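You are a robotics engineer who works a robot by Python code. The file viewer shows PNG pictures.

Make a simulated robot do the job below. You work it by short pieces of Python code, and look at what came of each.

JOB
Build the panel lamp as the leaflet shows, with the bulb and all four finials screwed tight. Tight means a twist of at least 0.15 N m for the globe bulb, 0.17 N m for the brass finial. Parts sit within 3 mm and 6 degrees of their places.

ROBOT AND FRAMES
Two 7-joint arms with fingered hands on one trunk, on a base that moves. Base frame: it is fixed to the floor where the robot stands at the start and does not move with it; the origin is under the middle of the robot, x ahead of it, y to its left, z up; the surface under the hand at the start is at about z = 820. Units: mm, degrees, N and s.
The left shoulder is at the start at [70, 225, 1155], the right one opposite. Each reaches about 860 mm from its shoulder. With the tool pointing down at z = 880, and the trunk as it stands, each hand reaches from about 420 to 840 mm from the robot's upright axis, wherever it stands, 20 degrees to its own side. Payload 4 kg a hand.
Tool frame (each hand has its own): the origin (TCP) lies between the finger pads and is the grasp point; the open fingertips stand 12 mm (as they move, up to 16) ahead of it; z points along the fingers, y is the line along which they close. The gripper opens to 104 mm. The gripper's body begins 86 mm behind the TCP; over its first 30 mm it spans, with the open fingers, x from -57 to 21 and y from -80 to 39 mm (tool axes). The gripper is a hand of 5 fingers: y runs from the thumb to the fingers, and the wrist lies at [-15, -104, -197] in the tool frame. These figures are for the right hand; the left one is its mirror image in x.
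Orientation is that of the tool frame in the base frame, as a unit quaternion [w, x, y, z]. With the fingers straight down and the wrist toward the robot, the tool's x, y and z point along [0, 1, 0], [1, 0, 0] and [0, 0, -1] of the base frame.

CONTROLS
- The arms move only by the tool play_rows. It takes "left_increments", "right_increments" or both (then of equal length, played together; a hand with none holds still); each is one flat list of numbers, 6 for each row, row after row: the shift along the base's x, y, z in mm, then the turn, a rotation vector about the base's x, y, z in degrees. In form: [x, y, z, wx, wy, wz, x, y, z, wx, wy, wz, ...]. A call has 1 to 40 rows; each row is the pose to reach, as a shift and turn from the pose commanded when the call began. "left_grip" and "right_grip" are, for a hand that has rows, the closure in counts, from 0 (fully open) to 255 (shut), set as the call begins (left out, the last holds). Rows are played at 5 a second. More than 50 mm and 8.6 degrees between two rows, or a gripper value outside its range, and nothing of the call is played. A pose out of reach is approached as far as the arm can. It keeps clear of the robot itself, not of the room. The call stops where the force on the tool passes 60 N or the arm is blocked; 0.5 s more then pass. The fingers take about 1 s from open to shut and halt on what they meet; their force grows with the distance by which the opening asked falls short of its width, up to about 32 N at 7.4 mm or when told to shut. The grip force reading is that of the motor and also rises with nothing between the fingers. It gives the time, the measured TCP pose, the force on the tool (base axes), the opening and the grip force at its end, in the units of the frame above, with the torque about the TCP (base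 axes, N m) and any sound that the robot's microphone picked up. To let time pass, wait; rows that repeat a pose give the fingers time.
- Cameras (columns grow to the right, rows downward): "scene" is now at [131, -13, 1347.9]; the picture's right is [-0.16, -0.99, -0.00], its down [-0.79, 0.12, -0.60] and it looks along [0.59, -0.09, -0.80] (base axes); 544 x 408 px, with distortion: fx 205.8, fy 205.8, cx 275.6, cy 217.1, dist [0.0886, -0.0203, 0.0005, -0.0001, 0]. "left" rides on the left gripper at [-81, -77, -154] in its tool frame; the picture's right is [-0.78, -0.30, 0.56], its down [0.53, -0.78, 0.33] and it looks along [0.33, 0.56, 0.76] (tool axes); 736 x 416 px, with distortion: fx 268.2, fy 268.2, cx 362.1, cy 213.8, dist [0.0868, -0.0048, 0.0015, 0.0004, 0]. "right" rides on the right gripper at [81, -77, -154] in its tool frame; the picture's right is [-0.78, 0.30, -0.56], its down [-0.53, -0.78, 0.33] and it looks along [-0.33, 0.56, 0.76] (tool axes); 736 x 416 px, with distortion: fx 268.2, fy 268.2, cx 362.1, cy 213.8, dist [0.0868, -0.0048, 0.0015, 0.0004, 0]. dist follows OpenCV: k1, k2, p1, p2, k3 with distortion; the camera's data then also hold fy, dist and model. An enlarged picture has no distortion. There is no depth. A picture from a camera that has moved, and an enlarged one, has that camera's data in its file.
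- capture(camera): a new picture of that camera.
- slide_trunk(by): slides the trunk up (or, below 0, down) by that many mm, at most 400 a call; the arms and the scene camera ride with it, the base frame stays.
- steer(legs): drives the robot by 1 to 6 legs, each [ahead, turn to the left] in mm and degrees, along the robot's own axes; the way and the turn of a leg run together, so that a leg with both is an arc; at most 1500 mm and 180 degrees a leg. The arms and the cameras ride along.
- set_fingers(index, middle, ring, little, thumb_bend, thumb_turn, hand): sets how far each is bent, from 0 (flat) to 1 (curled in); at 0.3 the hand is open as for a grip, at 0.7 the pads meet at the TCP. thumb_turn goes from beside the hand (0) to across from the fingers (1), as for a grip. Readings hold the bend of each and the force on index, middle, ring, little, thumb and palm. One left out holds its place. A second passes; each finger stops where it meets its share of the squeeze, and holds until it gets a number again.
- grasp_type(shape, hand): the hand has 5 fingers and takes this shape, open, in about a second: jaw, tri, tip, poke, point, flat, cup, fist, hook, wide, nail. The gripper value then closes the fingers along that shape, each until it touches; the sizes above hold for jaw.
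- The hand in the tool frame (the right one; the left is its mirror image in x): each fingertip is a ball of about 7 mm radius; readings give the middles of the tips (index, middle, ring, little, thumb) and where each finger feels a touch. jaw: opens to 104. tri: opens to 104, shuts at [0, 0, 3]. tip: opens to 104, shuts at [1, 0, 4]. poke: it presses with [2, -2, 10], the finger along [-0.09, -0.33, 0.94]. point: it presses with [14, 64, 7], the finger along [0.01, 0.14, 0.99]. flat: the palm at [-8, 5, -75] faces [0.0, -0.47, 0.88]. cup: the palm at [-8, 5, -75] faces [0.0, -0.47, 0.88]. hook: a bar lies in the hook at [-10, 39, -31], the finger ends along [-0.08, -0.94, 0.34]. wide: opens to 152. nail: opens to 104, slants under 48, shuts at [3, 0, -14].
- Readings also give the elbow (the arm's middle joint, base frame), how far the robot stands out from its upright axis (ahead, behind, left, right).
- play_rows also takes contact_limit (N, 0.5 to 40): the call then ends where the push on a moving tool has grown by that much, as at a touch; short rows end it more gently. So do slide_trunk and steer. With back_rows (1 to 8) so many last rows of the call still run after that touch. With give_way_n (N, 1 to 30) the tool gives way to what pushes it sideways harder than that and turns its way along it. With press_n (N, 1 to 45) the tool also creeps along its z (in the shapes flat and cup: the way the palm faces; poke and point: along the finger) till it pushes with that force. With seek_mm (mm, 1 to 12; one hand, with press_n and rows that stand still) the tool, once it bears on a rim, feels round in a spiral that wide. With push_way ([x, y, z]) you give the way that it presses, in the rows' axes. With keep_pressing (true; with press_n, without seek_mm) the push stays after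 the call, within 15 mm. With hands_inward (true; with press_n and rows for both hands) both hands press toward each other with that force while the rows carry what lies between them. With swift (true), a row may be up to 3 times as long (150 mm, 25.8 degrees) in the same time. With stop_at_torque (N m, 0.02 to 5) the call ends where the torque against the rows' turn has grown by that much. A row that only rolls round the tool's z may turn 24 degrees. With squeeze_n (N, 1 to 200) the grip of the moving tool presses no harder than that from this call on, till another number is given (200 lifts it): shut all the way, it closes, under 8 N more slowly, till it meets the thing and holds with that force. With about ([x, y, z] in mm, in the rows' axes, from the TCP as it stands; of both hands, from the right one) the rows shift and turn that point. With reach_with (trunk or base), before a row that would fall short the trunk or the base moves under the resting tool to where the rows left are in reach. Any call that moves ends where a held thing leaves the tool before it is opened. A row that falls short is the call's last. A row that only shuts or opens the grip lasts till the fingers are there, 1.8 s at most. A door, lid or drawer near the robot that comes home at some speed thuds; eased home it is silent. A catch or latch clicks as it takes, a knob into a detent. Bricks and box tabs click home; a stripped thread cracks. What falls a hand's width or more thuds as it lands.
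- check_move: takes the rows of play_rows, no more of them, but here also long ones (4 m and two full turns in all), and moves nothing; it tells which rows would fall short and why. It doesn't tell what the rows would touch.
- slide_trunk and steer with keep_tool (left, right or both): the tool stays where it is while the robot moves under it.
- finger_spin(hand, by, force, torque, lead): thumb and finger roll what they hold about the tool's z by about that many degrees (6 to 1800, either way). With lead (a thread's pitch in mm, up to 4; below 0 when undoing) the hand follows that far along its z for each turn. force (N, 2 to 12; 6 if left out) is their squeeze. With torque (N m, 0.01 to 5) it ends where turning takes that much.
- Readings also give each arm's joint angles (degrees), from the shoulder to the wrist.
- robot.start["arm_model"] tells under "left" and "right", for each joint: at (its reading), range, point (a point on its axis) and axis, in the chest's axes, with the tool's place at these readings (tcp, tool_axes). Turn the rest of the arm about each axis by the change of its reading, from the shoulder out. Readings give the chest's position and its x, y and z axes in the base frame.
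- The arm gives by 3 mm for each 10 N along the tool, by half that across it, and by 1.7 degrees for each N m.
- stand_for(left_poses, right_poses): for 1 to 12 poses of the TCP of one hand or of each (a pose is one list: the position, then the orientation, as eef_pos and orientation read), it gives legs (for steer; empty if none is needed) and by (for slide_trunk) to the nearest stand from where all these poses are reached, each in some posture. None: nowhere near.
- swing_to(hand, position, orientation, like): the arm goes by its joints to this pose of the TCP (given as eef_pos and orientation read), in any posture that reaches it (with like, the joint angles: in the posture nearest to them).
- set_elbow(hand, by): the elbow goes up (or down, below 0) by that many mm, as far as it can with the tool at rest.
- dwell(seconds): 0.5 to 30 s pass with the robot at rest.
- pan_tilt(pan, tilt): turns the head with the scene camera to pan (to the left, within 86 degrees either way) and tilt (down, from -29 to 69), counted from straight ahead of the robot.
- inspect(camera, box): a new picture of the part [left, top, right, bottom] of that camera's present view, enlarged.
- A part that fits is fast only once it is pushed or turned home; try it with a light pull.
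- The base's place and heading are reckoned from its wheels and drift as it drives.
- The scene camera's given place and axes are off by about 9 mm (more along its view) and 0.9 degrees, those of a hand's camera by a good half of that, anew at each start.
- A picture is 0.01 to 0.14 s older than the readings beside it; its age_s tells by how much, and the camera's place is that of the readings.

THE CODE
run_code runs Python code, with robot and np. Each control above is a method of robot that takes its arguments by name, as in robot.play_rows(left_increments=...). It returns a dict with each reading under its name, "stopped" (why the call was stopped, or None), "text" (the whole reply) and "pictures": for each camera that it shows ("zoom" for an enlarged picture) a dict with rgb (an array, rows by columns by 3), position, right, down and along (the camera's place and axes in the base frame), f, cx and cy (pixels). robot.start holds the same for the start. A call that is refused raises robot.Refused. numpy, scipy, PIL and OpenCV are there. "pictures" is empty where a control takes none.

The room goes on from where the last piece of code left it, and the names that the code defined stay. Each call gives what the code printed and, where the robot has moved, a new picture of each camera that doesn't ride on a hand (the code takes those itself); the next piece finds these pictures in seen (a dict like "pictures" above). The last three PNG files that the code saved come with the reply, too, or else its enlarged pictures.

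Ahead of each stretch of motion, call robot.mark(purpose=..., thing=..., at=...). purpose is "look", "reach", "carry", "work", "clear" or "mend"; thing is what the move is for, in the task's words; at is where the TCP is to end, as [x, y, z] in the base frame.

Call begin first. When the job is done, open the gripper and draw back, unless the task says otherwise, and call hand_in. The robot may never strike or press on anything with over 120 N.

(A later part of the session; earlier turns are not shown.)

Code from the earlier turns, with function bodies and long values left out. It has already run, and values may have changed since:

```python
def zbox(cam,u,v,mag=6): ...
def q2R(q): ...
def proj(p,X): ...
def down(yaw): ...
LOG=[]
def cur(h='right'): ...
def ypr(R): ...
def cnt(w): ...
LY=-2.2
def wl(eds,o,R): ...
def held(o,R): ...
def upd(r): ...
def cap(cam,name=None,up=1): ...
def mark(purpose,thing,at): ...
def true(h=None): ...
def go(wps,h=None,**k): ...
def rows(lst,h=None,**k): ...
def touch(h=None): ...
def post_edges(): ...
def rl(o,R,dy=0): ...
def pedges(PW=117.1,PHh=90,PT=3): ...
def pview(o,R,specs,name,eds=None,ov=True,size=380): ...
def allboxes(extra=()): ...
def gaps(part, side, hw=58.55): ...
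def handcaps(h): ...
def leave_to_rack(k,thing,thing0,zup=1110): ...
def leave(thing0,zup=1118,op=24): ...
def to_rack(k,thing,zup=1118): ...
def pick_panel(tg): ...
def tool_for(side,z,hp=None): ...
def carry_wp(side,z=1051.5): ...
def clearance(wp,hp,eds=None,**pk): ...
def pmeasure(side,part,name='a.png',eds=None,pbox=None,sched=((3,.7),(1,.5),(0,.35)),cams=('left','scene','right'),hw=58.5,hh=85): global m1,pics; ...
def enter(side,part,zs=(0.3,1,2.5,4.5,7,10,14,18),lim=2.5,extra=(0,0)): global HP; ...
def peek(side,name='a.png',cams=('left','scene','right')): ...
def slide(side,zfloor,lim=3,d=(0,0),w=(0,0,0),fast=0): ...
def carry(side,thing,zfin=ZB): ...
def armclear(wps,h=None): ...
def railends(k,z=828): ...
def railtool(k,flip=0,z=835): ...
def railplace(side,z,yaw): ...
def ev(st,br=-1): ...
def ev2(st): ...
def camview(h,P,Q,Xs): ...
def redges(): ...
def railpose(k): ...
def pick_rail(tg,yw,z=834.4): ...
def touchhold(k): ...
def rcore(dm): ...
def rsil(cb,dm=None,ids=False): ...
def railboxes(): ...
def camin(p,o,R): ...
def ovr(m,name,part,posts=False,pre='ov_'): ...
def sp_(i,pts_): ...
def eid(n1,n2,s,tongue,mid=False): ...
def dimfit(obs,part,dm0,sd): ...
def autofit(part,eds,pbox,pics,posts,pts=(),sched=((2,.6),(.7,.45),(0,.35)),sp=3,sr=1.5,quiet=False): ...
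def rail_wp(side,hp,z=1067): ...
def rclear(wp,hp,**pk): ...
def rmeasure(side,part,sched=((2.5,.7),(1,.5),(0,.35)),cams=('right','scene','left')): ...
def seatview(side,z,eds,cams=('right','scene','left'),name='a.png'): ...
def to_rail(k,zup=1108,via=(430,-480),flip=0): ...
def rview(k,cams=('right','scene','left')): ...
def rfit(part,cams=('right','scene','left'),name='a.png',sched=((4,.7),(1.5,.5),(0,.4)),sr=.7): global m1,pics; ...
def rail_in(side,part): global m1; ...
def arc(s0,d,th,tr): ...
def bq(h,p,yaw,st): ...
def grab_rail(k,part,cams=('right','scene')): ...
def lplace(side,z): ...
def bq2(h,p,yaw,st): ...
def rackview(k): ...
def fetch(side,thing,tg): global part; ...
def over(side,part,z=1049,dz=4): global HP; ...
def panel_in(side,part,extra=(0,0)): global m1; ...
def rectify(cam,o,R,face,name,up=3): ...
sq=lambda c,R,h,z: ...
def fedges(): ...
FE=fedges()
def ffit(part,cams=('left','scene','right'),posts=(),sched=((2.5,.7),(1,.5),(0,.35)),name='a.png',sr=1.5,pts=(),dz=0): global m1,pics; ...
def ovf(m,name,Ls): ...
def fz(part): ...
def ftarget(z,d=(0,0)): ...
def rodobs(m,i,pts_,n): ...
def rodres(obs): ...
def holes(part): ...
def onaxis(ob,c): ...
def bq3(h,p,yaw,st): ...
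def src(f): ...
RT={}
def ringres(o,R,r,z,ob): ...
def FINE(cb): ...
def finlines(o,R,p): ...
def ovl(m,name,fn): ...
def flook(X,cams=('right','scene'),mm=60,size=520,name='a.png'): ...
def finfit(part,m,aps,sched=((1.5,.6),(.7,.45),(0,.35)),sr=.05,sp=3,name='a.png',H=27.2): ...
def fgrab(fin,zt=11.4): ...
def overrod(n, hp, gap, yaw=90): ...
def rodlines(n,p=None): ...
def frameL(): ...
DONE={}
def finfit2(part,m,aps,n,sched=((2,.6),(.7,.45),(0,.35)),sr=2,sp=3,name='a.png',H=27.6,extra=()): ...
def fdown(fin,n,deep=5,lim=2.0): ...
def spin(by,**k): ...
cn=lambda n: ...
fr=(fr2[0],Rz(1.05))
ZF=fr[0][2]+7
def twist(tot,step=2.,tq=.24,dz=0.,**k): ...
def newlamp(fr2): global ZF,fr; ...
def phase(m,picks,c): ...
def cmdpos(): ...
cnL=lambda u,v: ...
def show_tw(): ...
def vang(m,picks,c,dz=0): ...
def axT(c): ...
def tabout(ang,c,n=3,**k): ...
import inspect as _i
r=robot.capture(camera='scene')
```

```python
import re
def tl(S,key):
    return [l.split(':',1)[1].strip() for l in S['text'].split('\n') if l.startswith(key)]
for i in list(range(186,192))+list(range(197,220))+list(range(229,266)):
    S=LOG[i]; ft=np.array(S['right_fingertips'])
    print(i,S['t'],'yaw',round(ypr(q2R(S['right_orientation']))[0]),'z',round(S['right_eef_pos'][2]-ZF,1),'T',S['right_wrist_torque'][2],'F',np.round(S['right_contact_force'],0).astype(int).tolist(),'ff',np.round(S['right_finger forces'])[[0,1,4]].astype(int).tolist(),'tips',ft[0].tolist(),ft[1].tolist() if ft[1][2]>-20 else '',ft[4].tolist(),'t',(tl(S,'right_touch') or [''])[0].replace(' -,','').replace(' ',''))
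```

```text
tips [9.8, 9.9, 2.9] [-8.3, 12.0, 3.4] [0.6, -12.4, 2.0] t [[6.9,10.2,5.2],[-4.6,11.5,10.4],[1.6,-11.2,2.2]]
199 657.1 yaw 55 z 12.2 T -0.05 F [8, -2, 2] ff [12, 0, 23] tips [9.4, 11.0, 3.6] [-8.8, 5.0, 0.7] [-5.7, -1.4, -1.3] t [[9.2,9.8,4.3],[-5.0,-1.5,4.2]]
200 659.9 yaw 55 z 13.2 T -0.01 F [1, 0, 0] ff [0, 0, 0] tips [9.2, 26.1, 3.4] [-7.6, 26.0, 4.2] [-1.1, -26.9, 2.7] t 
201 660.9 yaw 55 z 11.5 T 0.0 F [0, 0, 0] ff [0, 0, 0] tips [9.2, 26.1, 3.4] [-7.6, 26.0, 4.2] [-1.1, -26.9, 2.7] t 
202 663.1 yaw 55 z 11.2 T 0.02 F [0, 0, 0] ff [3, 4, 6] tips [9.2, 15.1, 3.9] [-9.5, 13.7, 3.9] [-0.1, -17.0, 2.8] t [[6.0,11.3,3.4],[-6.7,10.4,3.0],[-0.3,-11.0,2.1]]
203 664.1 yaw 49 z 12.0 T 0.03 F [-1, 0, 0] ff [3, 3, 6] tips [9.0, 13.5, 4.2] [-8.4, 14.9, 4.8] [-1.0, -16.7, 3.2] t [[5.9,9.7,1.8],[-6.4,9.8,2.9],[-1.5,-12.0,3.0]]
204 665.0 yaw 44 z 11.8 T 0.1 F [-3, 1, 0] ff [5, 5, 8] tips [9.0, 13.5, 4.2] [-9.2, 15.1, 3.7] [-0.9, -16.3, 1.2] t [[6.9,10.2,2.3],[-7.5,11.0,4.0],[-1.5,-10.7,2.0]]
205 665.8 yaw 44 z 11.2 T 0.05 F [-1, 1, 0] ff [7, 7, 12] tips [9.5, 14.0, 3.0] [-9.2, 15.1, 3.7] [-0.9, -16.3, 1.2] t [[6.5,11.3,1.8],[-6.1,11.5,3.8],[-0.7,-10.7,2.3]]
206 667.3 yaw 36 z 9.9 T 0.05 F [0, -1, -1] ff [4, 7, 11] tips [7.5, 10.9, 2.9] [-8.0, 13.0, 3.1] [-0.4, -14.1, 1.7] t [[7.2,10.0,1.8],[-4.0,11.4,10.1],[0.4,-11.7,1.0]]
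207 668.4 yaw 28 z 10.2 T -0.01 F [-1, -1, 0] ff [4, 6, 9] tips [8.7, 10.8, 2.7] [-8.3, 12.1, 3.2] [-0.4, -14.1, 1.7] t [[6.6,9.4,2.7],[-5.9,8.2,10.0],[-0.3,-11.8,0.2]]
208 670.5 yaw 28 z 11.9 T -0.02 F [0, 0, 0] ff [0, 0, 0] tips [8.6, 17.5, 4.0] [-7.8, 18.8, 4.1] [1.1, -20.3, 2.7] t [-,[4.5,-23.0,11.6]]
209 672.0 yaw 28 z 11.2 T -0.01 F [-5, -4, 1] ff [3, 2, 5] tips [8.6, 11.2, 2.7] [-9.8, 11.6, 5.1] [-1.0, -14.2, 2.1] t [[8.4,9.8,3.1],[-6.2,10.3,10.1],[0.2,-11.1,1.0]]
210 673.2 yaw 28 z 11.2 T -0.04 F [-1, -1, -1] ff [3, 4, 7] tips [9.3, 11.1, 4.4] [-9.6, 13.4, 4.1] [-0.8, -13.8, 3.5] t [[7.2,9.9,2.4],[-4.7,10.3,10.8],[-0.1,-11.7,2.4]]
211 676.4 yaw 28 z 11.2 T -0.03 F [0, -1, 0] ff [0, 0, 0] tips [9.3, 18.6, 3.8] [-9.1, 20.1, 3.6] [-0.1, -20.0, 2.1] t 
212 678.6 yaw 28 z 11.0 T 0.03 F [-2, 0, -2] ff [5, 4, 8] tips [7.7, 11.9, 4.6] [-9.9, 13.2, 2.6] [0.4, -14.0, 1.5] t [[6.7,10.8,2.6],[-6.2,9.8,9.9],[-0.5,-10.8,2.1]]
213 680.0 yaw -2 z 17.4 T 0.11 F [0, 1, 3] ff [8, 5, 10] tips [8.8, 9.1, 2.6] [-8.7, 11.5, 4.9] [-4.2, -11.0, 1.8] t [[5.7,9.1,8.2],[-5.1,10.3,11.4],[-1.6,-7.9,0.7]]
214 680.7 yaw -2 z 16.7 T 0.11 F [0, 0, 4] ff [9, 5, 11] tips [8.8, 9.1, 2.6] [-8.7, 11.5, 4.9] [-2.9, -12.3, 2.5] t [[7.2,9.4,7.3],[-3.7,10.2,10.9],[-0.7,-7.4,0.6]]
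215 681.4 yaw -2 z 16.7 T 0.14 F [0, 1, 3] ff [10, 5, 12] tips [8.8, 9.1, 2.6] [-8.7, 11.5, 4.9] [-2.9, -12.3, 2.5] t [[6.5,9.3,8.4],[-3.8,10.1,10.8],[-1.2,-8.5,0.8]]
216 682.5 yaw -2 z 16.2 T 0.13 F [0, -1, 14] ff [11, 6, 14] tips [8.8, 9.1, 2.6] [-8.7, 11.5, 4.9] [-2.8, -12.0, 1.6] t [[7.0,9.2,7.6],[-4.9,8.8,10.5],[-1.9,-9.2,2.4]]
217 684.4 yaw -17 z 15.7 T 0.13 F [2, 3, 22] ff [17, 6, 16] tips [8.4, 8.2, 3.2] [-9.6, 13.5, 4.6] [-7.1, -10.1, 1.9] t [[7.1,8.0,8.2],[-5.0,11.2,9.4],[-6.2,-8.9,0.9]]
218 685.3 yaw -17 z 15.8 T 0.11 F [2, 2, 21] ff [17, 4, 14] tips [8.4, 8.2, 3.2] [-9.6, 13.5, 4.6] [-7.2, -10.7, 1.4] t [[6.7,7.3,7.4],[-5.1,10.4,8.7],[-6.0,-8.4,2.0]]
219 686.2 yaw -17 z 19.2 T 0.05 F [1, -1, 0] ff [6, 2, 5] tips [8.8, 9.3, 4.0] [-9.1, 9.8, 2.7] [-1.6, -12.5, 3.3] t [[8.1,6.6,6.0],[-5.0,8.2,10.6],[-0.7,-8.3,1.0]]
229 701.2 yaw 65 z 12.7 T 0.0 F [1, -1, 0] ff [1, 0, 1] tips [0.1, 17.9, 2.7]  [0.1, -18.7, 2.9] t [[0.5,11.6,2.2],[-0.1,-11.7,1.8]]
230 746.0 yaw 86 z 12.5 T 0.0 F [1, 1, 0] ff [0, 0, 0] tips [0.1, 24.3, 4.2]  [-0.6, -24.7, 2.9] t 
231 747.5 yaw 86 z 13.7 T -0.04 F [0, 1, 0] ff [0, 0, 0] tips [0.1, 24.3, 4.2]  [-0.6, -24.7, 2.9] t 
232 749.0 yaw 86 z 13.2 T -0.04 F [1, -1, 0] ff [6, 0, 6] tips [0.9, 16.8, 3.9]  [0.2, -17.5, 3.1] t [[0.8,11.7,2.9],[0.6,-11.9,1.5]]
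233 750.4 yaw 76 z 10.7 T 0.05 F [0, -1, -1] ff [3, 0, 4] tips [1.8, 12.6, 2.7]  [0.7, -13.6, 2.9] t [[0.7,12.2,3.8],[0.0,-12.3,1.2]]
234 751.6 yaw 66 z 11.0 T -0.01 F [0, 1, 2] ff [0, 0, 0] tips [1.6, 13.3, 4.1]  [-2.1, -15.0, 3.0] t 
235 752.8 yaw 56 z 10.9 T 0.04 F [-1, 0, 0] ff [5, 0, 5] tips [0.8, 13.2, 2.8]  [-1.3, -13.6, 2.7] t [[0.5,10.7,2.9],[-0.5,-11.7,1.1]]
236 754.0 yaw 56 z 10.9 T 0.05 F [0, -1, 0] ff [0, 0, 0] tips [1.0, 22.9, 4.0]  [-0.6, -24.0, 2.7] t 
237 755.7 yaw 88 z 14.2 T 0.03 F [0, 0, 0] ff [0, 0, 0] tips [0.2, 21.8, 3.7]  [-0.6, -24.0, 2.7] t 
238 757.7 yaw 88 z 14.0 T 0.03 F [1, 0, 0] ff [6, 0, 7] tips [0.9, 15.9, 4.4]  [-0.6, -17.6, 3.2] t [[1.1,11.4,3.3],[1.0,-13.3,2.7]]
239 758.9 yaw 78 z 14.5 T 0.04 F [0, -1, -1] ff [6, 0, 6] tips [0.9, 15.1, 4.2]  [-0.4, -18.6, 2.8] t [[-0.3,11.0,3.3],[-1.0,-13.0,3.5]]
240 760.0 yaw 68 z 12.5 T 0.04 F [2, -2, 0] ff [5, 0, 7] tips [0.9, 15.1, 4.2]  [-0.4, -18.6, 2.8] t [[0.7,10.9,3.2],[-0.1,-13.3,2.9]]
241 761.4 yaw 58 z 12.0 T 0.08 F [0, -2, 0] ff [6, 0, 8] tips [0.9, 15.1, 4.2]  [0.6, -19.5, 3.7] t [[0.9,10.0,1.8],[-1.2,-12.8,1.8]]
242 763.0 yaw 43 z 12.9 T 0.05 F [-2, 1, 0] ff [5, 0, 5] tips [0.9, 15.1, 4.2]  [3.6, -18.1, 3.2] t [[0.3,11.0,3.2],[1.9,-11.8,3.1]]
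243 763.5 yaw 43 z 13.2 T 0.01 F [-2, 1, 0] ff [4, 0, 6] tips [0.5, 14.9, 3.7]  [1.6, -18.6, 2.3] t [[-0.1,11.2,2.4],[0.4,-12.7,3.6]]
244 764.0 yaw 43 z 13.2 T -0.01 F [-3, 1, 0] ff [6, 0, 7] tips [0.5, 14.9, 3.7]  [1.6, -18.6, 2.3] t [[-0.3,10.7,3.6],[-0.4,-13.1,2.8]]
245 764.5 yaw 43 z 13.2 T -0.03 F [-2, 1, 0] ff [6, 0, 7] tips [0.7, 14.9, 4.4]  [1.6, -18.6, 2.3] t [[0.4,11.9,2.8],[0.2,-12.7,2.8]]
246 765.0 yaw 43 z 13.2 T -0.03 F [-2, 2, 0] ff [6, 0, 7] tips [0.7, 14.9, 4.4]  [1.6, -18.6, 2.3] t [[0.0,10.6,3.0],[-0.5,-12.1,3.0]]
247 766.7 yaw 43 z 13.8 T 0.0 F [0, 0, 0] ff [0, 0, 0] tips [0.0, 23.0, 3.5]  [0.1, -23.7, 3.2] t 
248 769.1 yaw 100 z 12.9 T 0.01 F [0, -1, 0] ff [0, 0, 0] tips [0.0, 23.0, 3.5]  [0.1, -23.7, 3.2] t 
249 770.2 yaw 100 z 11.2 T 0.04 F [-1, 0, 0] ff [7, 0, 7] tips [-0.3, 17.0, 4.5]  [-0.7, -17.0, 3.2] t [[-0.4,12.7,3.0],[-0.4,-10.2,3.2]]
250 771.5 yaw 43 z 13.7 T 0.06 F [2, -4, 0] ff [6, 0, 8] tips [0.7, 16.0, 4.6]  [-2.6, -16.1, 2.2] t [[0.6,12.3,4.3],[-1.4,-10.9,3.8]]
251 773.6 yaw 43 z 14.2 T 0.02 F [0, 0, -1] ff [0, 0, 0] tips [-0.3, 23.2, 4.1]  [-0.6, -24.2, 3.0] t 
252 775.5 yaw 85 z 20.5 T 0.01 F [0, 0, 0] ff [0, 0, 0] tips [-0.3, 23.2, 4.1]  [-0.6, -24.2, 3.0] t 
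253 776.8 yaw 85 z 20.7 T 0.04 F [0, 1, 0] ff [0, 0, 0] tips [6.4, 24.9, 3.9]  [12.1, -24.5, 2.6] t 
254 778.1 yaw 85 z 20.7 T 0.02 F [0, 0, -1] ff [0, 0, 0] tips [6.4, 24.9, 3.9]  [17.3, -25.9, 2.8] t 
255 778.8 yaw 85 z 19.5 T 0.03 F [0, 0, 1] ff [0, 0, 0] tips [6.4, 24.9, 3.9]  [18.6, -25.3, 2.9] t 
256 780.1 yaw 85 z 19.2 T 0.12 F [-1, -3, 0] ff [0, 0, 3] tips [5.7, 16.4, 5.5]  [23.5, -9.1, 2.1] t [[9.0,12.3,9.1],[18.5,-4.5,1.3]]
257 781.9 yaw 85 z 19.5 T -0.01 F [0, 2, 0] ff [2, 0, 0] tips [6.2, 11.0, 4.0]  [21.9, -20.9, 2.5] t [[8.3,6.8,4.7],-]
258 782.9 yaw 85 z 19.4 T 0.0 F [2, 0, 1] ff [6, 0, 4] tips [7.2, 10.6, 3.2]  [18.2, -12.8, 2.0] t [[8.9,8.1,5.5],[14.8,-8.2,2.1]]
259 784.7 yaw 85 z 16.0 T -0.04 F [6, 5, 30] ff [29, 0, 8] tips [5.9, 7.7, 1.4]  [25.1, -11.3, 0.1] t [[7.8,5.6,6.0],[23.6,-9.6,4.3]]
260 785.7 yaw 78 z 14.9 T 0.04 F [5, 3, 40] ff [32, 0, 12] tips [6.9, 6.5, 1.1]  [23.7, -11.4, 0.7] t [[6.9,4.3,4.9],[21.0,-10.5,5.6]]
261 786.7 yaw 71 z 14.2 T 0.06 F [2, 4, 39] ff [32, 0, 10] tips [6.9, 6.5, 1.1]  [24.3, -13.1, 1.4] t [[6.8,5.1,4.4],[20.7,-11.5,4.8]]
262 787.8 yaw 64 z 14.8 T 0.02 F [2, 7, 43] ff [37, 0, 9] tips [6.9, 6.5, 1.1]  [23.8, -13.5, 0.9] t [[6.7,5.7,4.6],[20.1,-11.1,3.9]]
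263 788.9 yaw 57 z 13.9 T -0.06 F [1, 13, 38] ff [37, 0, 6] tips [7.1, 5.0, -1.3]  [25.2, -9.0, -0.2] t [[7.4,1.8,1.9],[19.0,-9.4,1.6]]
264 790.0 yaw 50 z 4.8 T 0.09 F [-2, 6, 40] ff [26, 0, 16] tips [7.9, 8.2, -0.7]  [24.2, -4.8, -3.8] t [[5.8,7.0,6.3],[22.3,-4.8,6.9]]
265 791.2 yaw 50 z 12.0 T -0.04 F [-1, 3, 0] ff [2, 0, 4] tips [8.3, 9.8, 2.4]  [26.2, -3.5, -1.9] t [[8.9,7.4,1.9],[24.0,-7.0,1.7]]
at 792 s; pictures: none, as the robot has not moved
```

```python
for i,S in enumerate(LOG):
    for h in('left','right'):
        if S.get(h+'_shape')=='nail' and tl(S,h+'_touch'):
            ft=np.array(S[h+'_fingertips'])
            print(i,h[0],S['t'],'z',round(S[h+'_eef_pos'][2],1),'op',S[h+'_opening'],'F',np.round(S[h+'_contact_force'],0).astype(int).tolist(),'ff',np.round(S[h+'_finger forces'])[[0,4]].astype(int).tolist(),'tips',ft[0].tolist(),ft[4].tolist(),'t',(tl(S,h+'_touch') or [''])[0].replace(' -,','').replace(' ',''))
print()
for i in range(186,199):
    S=LOG[i]; ft=np.array(S['right_fingertips'])
    print(i,S['t'],'z',round(S['right_eef_pos'][2],1),'op',S['right_opening'],'ff',np.round(S['right_finger forces'])[[0,1,4]].astype(int).tolist(),'tips',ft[0].tolist(),ft[4].tolist(),'t',(tl(S,'right_touch') or [''])[0].replace(' -,','').replace(' ',''))
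```

```text
173 l 488.9 z 815.0 op 41.1 F [0, -1, 2] ff [0, 3] tips [-0.7, 27.3, -13.3] [-1.7, -27.6, -14.8] t [-,[1.0,-55.2,-12.6]]
174 l 491.2 z 814.1 op 22.6 F [0, 1, 4] ff [9, 9] tips [-3.0, 17.4, -14.2] [-1.8, -20.5, -15.0] t [[-1.3,13.3,-10.4],[-1.1,-14.8,-12.6]]
175 l 492.3 z 826.1 op 21.8 F [0, 0, 0] ff [7, 7] tips [-2.7, 19.1, -13.8] [-2.1, -19.5, -14.8] t [[-2.7,14.8,-13.1],[0.2,-14.3,-10.2]]
176 l 495.3 z 825.9 op 21.8 F [0, 0, -1] ff [7, 7] tips [-3.0, 18.3, -12.4] [-3.0, -21.2, -14.8] t [[-1.9,14.1,-13.1],[-1.2,-15.3,-10.7]]
177 l 500.8 z 1060.6 op 21.7 F [-1, 0, 0] ff [7, 7] tips [-3.0, 18.3, -12.4] [-3.0, -21.2, -14.8] t [[-2.1,14.5,-11.7],[-1.1,-14.8,-10.8]]
178 l 501.7 z 1054.8 op 21.7 F [1, 0, -1] ff [7, 7] tips [-3.0, 18.3, -12.4] [-3.0, -21.2, -14.8] t [[-1.7,12.8,-12.4],[-1.2,-15.2,-10.0]]
179 l 503.2 z 1048.3 op 21.7 F [-1, 0, 0] ff [7, 7] tips [-3.0, 18.3, -12.4] [-3.0, -21.2, -14.8] t [[-1.6,13.7,-12.0],[-0.9,-14.2,-11.7]]
180 l 505.3 z 1039.7 op 22.1 F [0, 0, 0] ff [7, 7] tips [-3.0, 18.3, -12.4] [-3.0, -21.2, -14.8] t [[-2.0,14.0,-13.0],[-1.2,-14.8,-10.5]]

186 516.2 z 847.5 op 37.1 ff [0, 0, 0] tips [-0.5, 26.1, 3.8] [0.5, -26.8, 2.7] t 
187 517.2 z 840.3 op 37.2 ff [0, 0, 0] tips [-0.5, 26.1, 3.8] [0.5, -26.8, 2.7] t [[2.8,28.0,12.9],-]
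188 518.9 z 840.4 op 16.5 ff [8, 0, 6] tips [-0.2, 14.5, 4.1] [0.4, -19.6, 3.2] t [[0.1,9.4,5.2],[0.7,-14.4,1.9]]
189 522.7 z 1082.9 op 16.4 ff [6, 0, 6] tips [-0.2, 14.5, 4.1] [0.4, -19.6, 3.2] t [[0.0,10.1,3.2],[1.2,-13.0,1.6]]
190 524.7 z 1068.4 op 16.4 ff [6, 0, 6] tips [-0.2, 14.5, 4.1] [0.4, -19.6, 3.2] t [[0.5,8.2,4.2],[1.2,-14.5,2.8]]
191 526.0 z 1068.3 op 16.4 ff [6, 0, 6] tips [-0.2, 14.5, 4.1] [0.4, -19.6, 3.2] t [[-0.1,9.2,3.7],[0.7,-14.1,2.3]]
192 546.5 z 1066.9 op 23.3 ff [0, 0, 0] tips [3.9, 17.4, 3.3] [-3.5, -21.9, 2.6] t 
193 622.5 z 1064.1 op 0.4 ff [0, 0, 9] tips [1.9, 1.8, 4.4] [-1.2, -5.3, 3.1] t [-,[1.5,-6.3,8.4]]
194 644.1 z 1112.2 op 0.4 ff [0, 0, 0] tips [1.2, 2.7, 3.8] [-0.9, -6.4, 4.2] t 
195 647.0 z 1112.0 op 96.4 ff [0, 0, 0] tips [7.1, 53.4, 3.7] [0.7, -55.9, 2.6] t 
196 650.6 z 1070.6 op 35.1 ff [0, 0, 0] tips [8.3, 24.8, 3.7] [-0.6, -25.5, 2.5] t 
197 651.5 z 1065.1 op 35.7 ff [0, 0, 2] tips [8.3, 24.8, 3.7] [-0.6, -25.5, 2.5] t [-,[2.8,-28.8,12.3]]
198 653.6 z 1064.1 op 12.8 ff [7, 12, 21] tips [9.8, 9.9, 2.9] [0.6, -12.4, 2.0] t [[6.9,10.2,5.2],[-4.6,11.5,10.4],[1.6,-11.2,2.2]]
at 792 s; pictures: none, as the robot has not moved
```

```python
X=RT['FL']+[0,0,3]
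m=flook(X,cams=('left','right','scene'),mm=80,size=520)
Hh=cap('left'); 
from PIL import Image
p=zbox('right',*proj(cap('right'),X+[0,0,15]),2.0); Image.fromarray(p['rgb']).save('b.png')
print(DONE, true())
```

```text
{} (array([ 492.39, -220.39, 1063.84]), array([[-0.77,  0.64,  0.  ],
       [ 0.64,  0.77, -0.  ],
       [-0.  ,  0.  , -1.  ]]))
at 792 s; pictures: a.png, b.png
```

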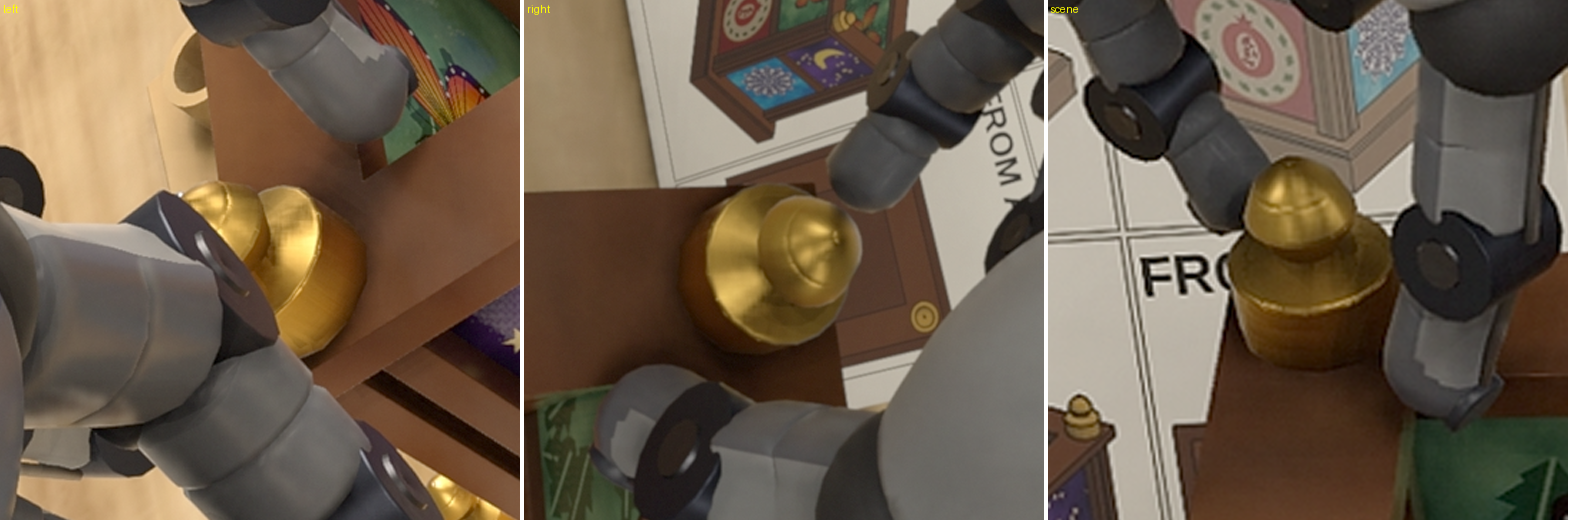

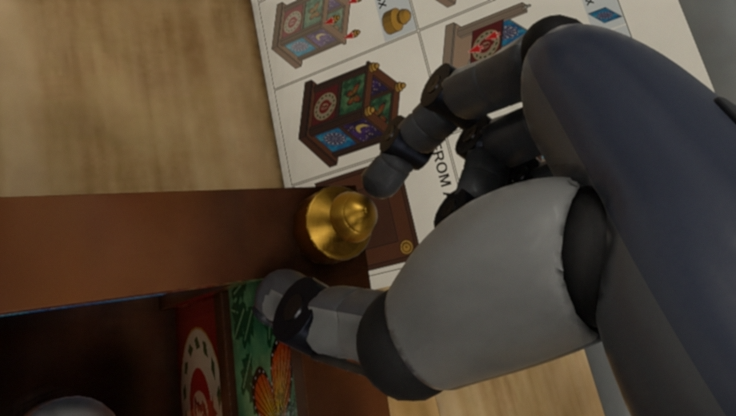

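```python
fin=(np.r_[RT['FL'][:2],ZF],np.eye(3))
m=flook(RT['FL']+[0,0,6],cams=('left','right','scene'),mm=60,size=520,name='b.png')
ovl(m,'a.png',lambda p:finlines(*fin,p)+wl(FE,*fr))
print(RT, cmdpos(), cur('right')[0])
```

```text
{'FL': array([ 479.25, -213.31, 1061.  ]), 'FR': array([ 461.63, -342.1 , 1061.  ]), 'NL': array([ 350.42, -195.81, 1061.  ]), 'NR': array([ 332.94, -324.65, 1061.  ])} [ 492.37 -220.4  1064.65] [ 493.57 -220.36 1065.5 ]
at 792 s; pictures: scene, b.png, ov_a.png
```

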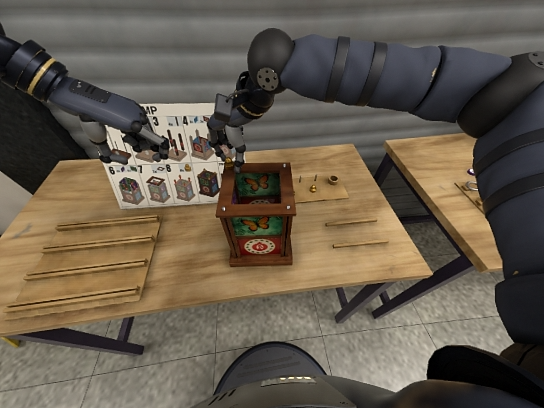

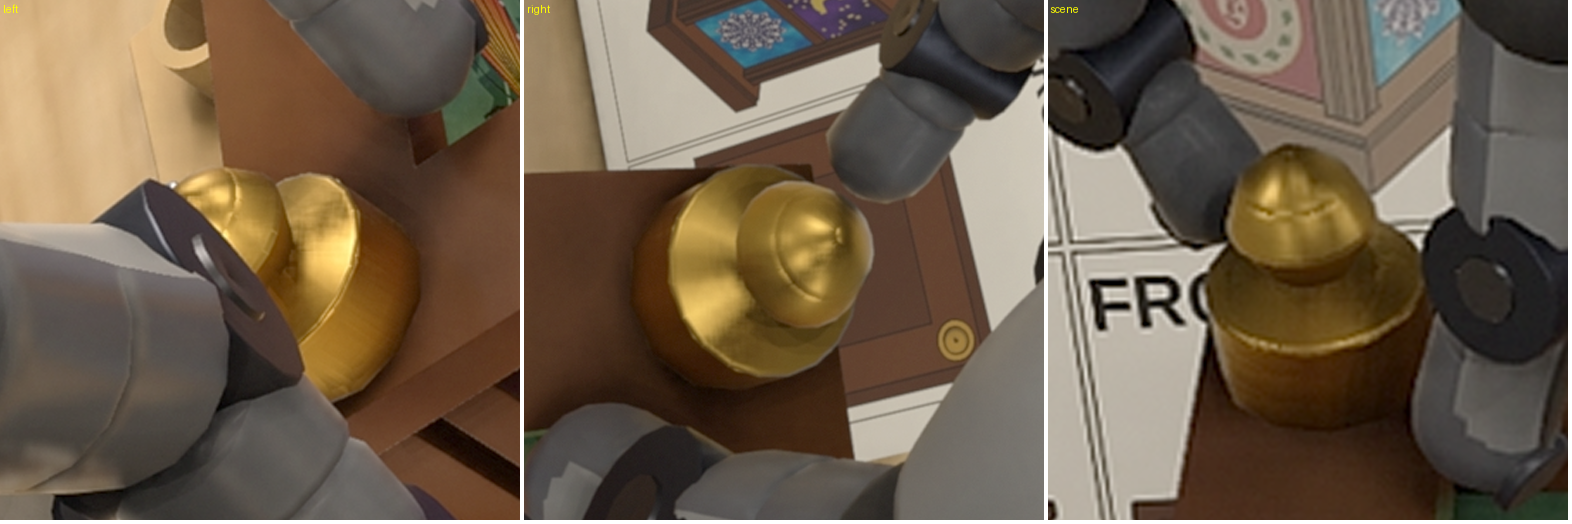

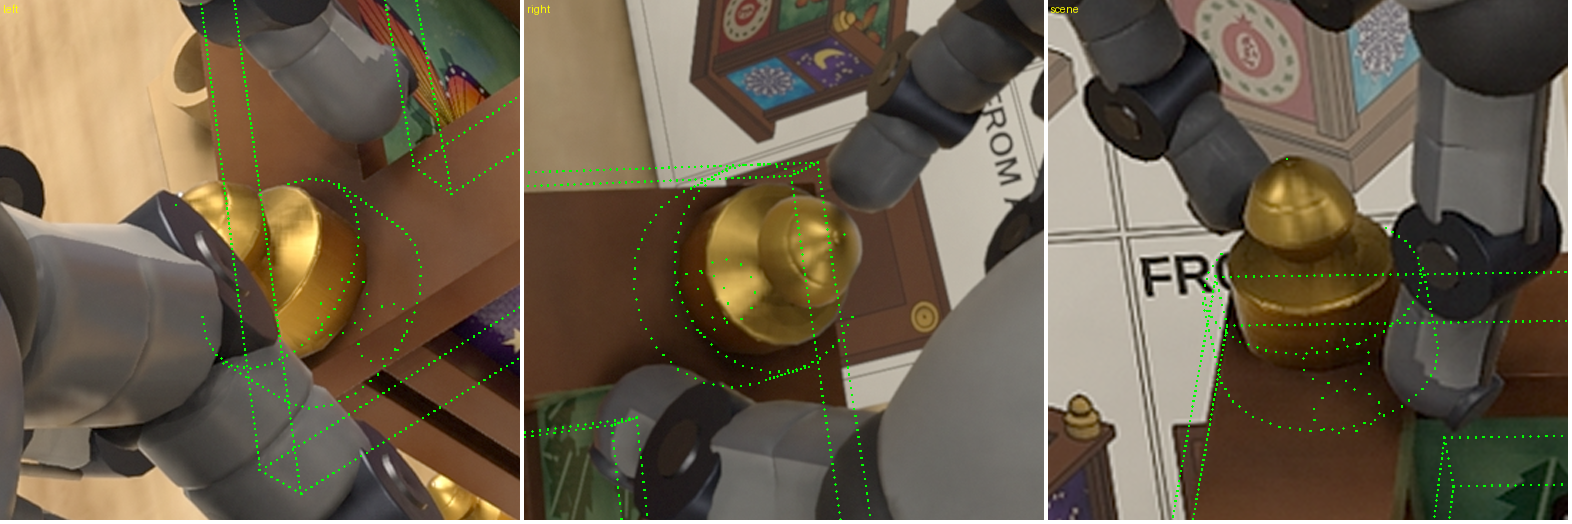

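```python
c=np.r_[RT['FL'][:2],ZF]
mark('mend','brass finial',c+[0,0,13.3])
P=cmdpos()
go([(P+[0,0,16],down(54)),(c+[0,0,36],down(80))],base=(P,cur('right')[1]),blend=10)
upd(robot.grasp_type(shape='tri',hand='right'))
rows([[0,0,0]]*2+[[0,0,-4],[0,0,-10],[0,0,-16],[0,0,-19],[0,0,-19]],grip=cnt(42),squeeze_n=13)
m=flook(c+[0,0,12],cams=('left','right','scene'),mm=60,size=520)
ovl(m,'a.png',lambda p:finlines(*fin,p)+wl(FE,*fr)); print(cmdpos(),true()[0],c); touch()
```

```text
t=794.3 stop=None pos=[ 478.34 -213.78 1089.5 ] ypr=[79.93 -0.02 -0.23] F=[0.7, 0.5, 0.2] T=[0.01, -0.01, 0.0] open=48.8 gf=0.1 ff=[0.0, 0.0, 0.1, 0.0, 0.0, 0.1] q=[96, 23, -81, 86, 106, -66, -19] chest=1192.0
   > right joints allow a turn about the tool's z of: [180.0, -80.0]
t=797.8 stop=None pos=[ 480.43 -214.81 1069.3 ] ypr=[79.81 -0.01 -0.11] F=[0.3, -0.8, 0.3] T=[-0.02, -0.01, 0.0] open=42.3 gf=0.0 ff=[0.1, 0.1, 0.0, 0.0, 0.1, 0.1] q=[94, 24, -83, 86, 105, -64, -19] chest=1194.7
   > right joints allow a turn about the tool's z of: [180.0, -80.0]
[ 479.2  -213.6  1070.32] [ 480.14 -214.05 1070.31] [ 479.25 -213.31 1053.55]
['right_fingertips: [[9.0, 28.1, 4.7], [-8.1, 27.6, 4.5], [-24.9, -6.7, -55.1], [-36.2, -7.4, -62.1], [-0.3, -27.9, 2.7]]']
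at 798 s; pictures: scene, a.png, ov_a.png
```

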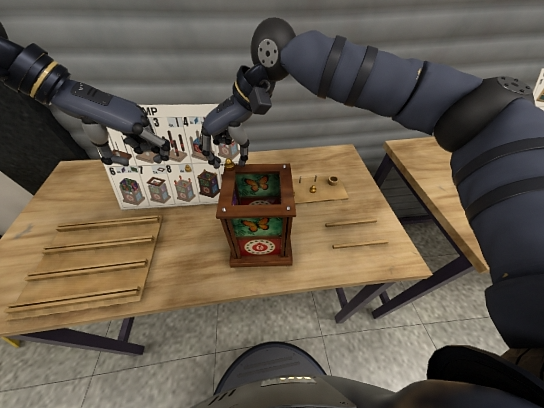

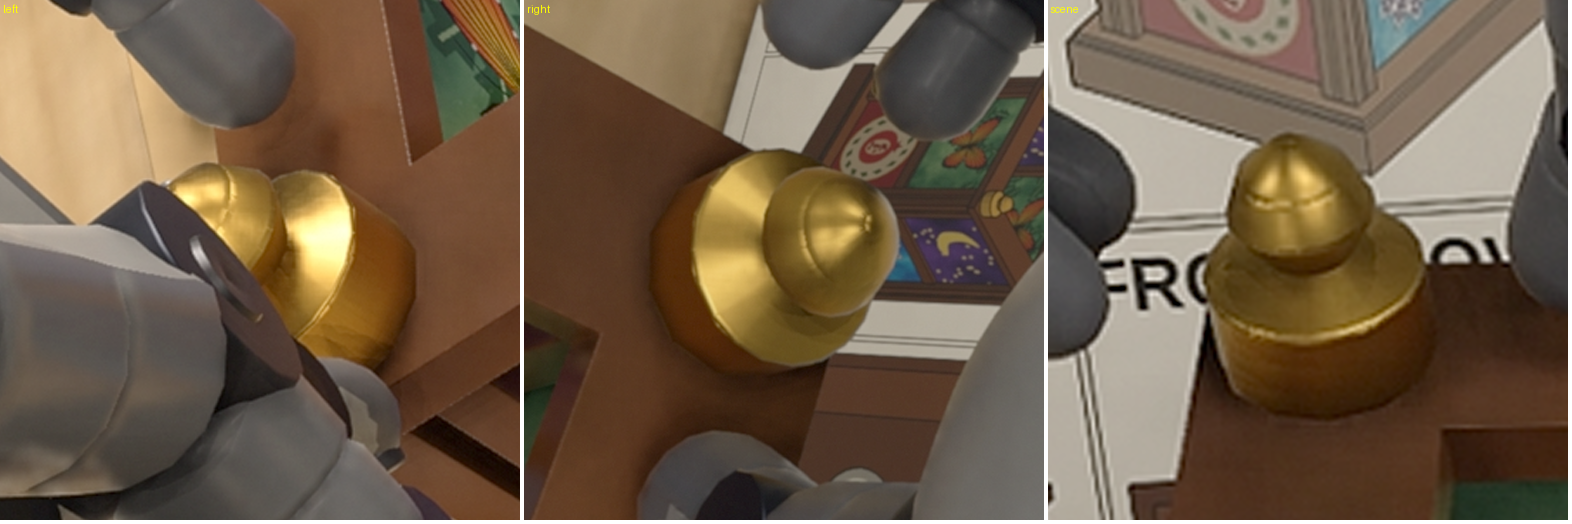

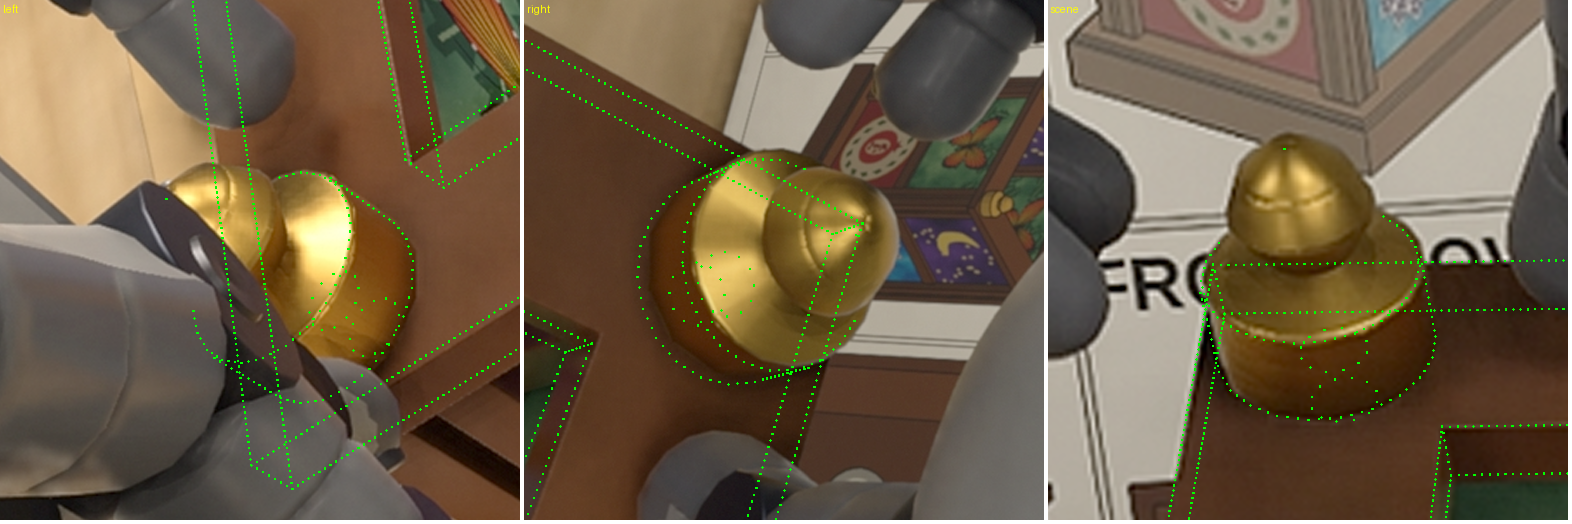

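```python
fin=finfit2(fin,m,[(1,(868,222)),(2,(1290,143))],'FL',sr=.05,name='a.png',H=28)
import cv2
from scipy.ndimage import gaussian_filter, map_coordinates
def polar(p,c,z,r0=9.5,r1=14,nr=91,na=720):
    A=np.radians(np.arange(na)*360/na+LY); Rr=np.linspace(r0,r1,nr)
    X=np.stack([c[0]+Rr[:,None]*np.cos(A),c[1]+Rr[:,None]*np.sin(A),np.full((nr,na),z)],-1).reshape(-1,3)
    d=X-p['position']; u=p['cx']+p['f']*(d@p['right'])/(d@p['along']); v=p['cy']+p['f']*(d@p['down'])/(d@p['along'])
    return np.stack([map_coordinates(p['rgb'][...,k].astype(float),[v,u],order=1,cval=0) for k in range(3)],-1).reshape(nr,na,3)
def facets(c,cams=('right','left','scene'),name='b.png'):
    out=[]
    for cam in cams:
        f=cap(cam); p=zbox(cam,*proj(f,c+[0,0,6]),6); az=(np.degrees(np.arctan2(*(p['position']-c)[1::-1]))-LY)%360
        for z in (c[2]+.2,c[2]+10.3):
            I=polar(p,c,z); I=np.roll(I,int(round(360-2*30*round(az/30))),1); s=np.clip(I*1.3,0,255).astype(np.uint8); s=cv2.resize(s[:,120:600],(1440,150),interpolation=cv2.INTER_CUBIC)
            for k in range(0,1440,180): s[:10,k]=(0,255,0); s[-10:,k]=(0,255,0)
            cv2.putText(s,cam,(2,25),0,.5,(0,255,255)); out.append(s)
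    Image.fromarray(np.vstack(out)).save(name)
facets(fin[0])
```

```text
lamp [ 405.94 -268.78] -7.67 posts {'FL': [-0.0, -0.0, -0.0], 'FR': [0.0, 0.0, -0.0], 'NL': [0.0, -0.0, 0.0], 'NR': [-0.0, -0.0, -0.0]} 
 views [('left', [-0.05, 0.23, 1.02, -0.01, -0.03, -0.01]), ('right', [-0.23, -1.09, -1.11, 0.01, -0.03, 0.09]), ('scene', [0.01, 0.02, -0.01, 0.0, -0.0, -0.0])]
 pts res [0.64 0.72]
 edges {('left', 'part'): (29, 0.09), ('left', 'lamp'): (454, 0.05), ('right', 'part'): (79, 0.12), ('right', 'lamp'): (162, 0.08), ('scene', 'part'): (29, 0.12), ('scene', 'lamp'): (546, 0.12)}
finial [ 479.45 -213.66 1053.38] from rod tip [ 0.2  -0.35 -7.62] tilt [-0. -0.] in tool [ 0.33  0.67 16.84] TCP [ 479.63 -214.39 1070.22]
at 798 s; pictures: ov_a.png, b.png
```

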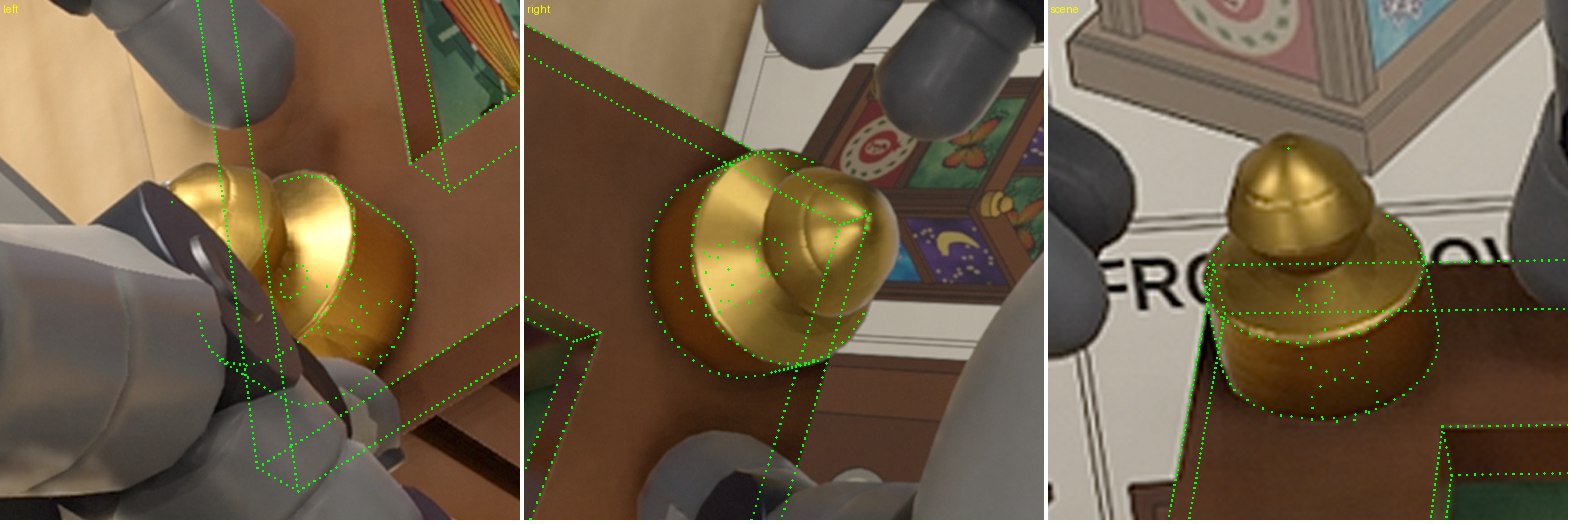

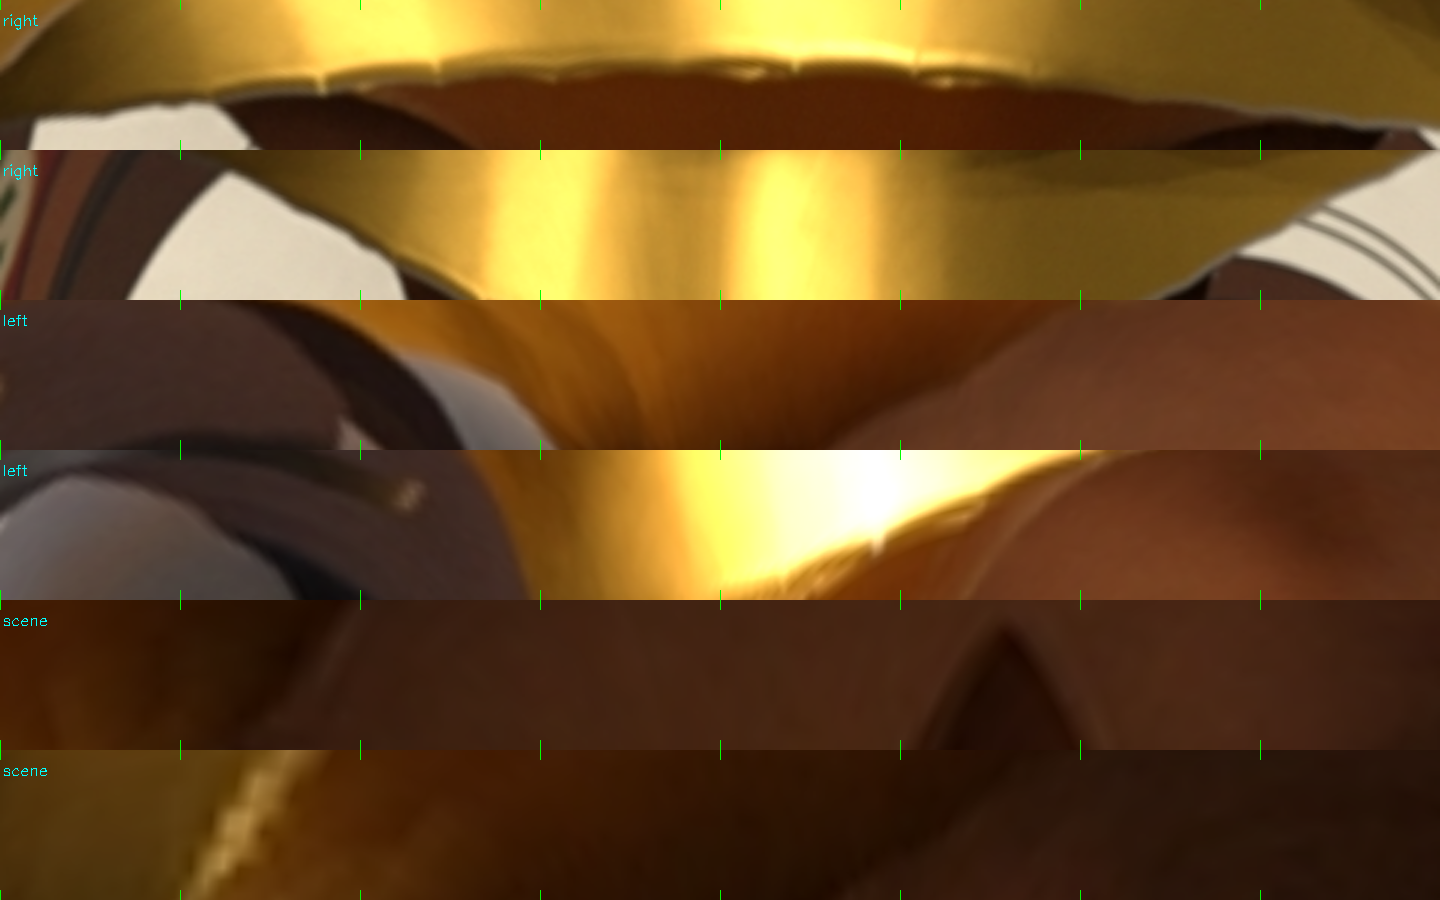

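```python
def polar(p,c,z,r0=9.5,r1=14,nr=46,na=720):
    A=np.radians(np.arange(na)*360/na+LY); Rr=np.linspace(r0,r1,nr)
    # plane-to-picture homography from the calibrated projection
    G=np.array([[x,y] for x in(-14,0,14) for y in(-14,0,14)],float); UV=np.array([proj(p,np.r_[c[:2]+g,z]) for g in G],float)
    Hm=cv2.findHomography(G,UV)[0]; X=np.stack([Rr[:,None]*np.cos(A),Rr[:,None]*np.sin(A),np.ones((nr,na))],-1).reshape(-1,3)@Hm.T
    u,v=X[:,0]/X[:,2],X[:,1]/X[:,2]
    return np.stack([map_coordinates(p['rgb'][...,k].astype(float),[v,u],order=1,cval=0) for k in range(3)],-1).reshape(nr,na,3)
def facets(c,cams=('right','left','scene'),name='b.png',zs=(.2,10.3)):
    out=[]
    for cam in cams:
        f=cap(cam); p=zbox(cam,*proj(f,c+[0,0,6]),6); az=(np.degrees(np.arctan2(*(camin(p,c,np.eye(3)))[1::-1]))-LY)%360; a0=60*round(az/60)
        for z in zs:
            I=polar(p,c,c[2]+z); I=np.roll(I,int(round(360-2*a0)),1); s=np.clip(I*1.3,0,255).astype(np.uint8); s=cv2.resize(s[:,120:600],(1440,150),interpolation=cv2.INTER_CUBIC)
            for k in range(0,1440,180): s[:10,k]=(0,255,0); s[-10:,k]=(0,255,0); cv2.putText(s,str(int(a0-120+k/6)%360),(k+2,145),0,.4,(0,255,0))
            cv2.putText(s,cam,(2,25),0,.5,(0,255,255)); out.append(s)
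    Image.fromarray(np.vstack(out)).save(name)
facets(fin[0])
```

```text
at 798 s; pictures: b.png
```

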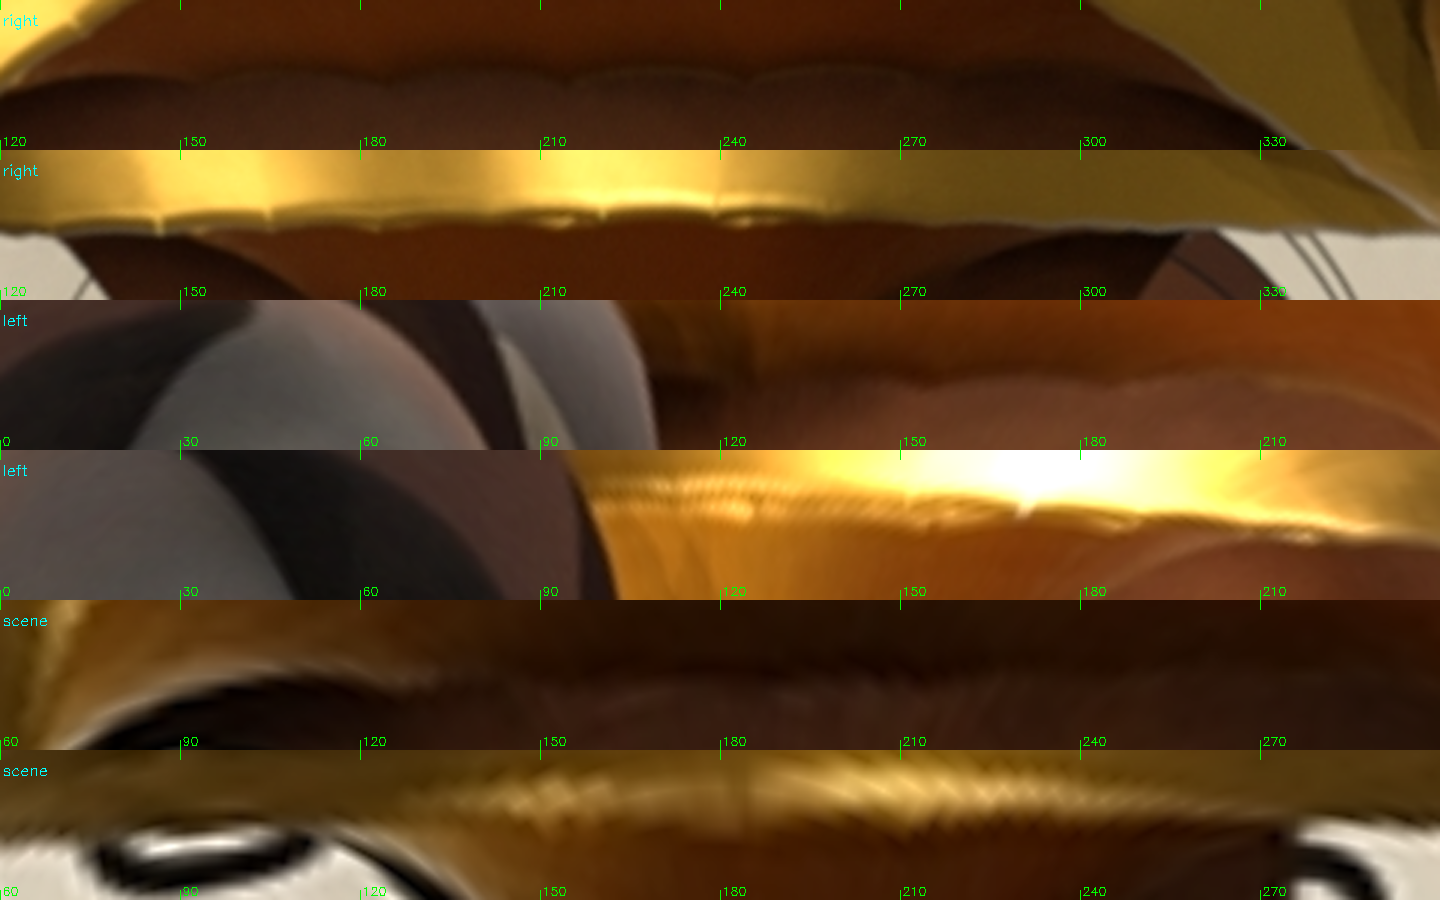

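```python
c=np.r_[fin[0][:2],ZF]
hp=held(*fin)[0]; P,Q=true(); d=Q@(hp-[0,0,13.3]); print(d)
mark('work','brass finial',c+[0,0,13.3])
rows([list(d/2),list(d),list(d)],grip=cnt(30))
rows([[0,0,0]]*2,grip=255,squeeze_n=13); show_tw(); touch(); print(cmdpos()-c)
```

```text
[-0.2   0.72 -3.54]
t=799.0 stop=None pos=[ 478.44 -214.48 1065.9 ] ypr=[79.81 -0.01 -0.11] F=[-0.1, 0.0, 1.2] T=[0.01, 0.02, -0.02] open=28.6 gf=0.0 ff=[0.0, 0.1, 0.0, 0.0, 0.0, 0.0] q=[94, 24, -83, 87, 104, -63, -19] chest=1194.7
   > right joints allow a turn about the tool's z of: [180.0, -80.0]
t=800.8 stop=None pos=[ 479.46 -212.89 1065.7 ] ypr=[79.81 -0.01 -0.11] F=[-1.3, 0.2, -0.9] T=[0.0, -0.02, -0.02] open=15.1 gf=10.5 ff=[5.6, 4.6, 0.1, 0.0, 8.8, 0.0] q=[94, 24, -83, 87, 104, -63, -19] chest=1194.7
   > right joints allow a turn about the tool's z of: [180.0, -80.0]
   yaw 79.8113627099473 pos [ 479.46 -212.89 1065.7 ] Tz -0.02 F [-1.3, 0.2, -0.9] ff [5.6, 4.6, 0.1, 0.0, 8.8, 0.0] 
   tips [[9.8, 12.6, 4.1], [-8.5, 14.2, 3.2], [0.7, -16.6, 3.3]] touch [[6.7, 9.0, 3.4], [-6.0, 10.5, 3.1], None, None, [0.2, -11.1, 1.5]] stop None
['right_fingertips: [[9.8, 12.6, 4.1], [-8.5, 14.2, 3.2], [-24.8, -6.9, -62.6], [-35.3, -6.7, -67.5], [0.7, -16.6, 3.3]]', 'right_touch: [[6.7, 9.0, 3.4], [-6.0, 10.5, 3.1], -, -, [0.2, -11.1, 1.5]]']
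[ 0.    0.56 13.73]
at 801 s; pictures: scene
```

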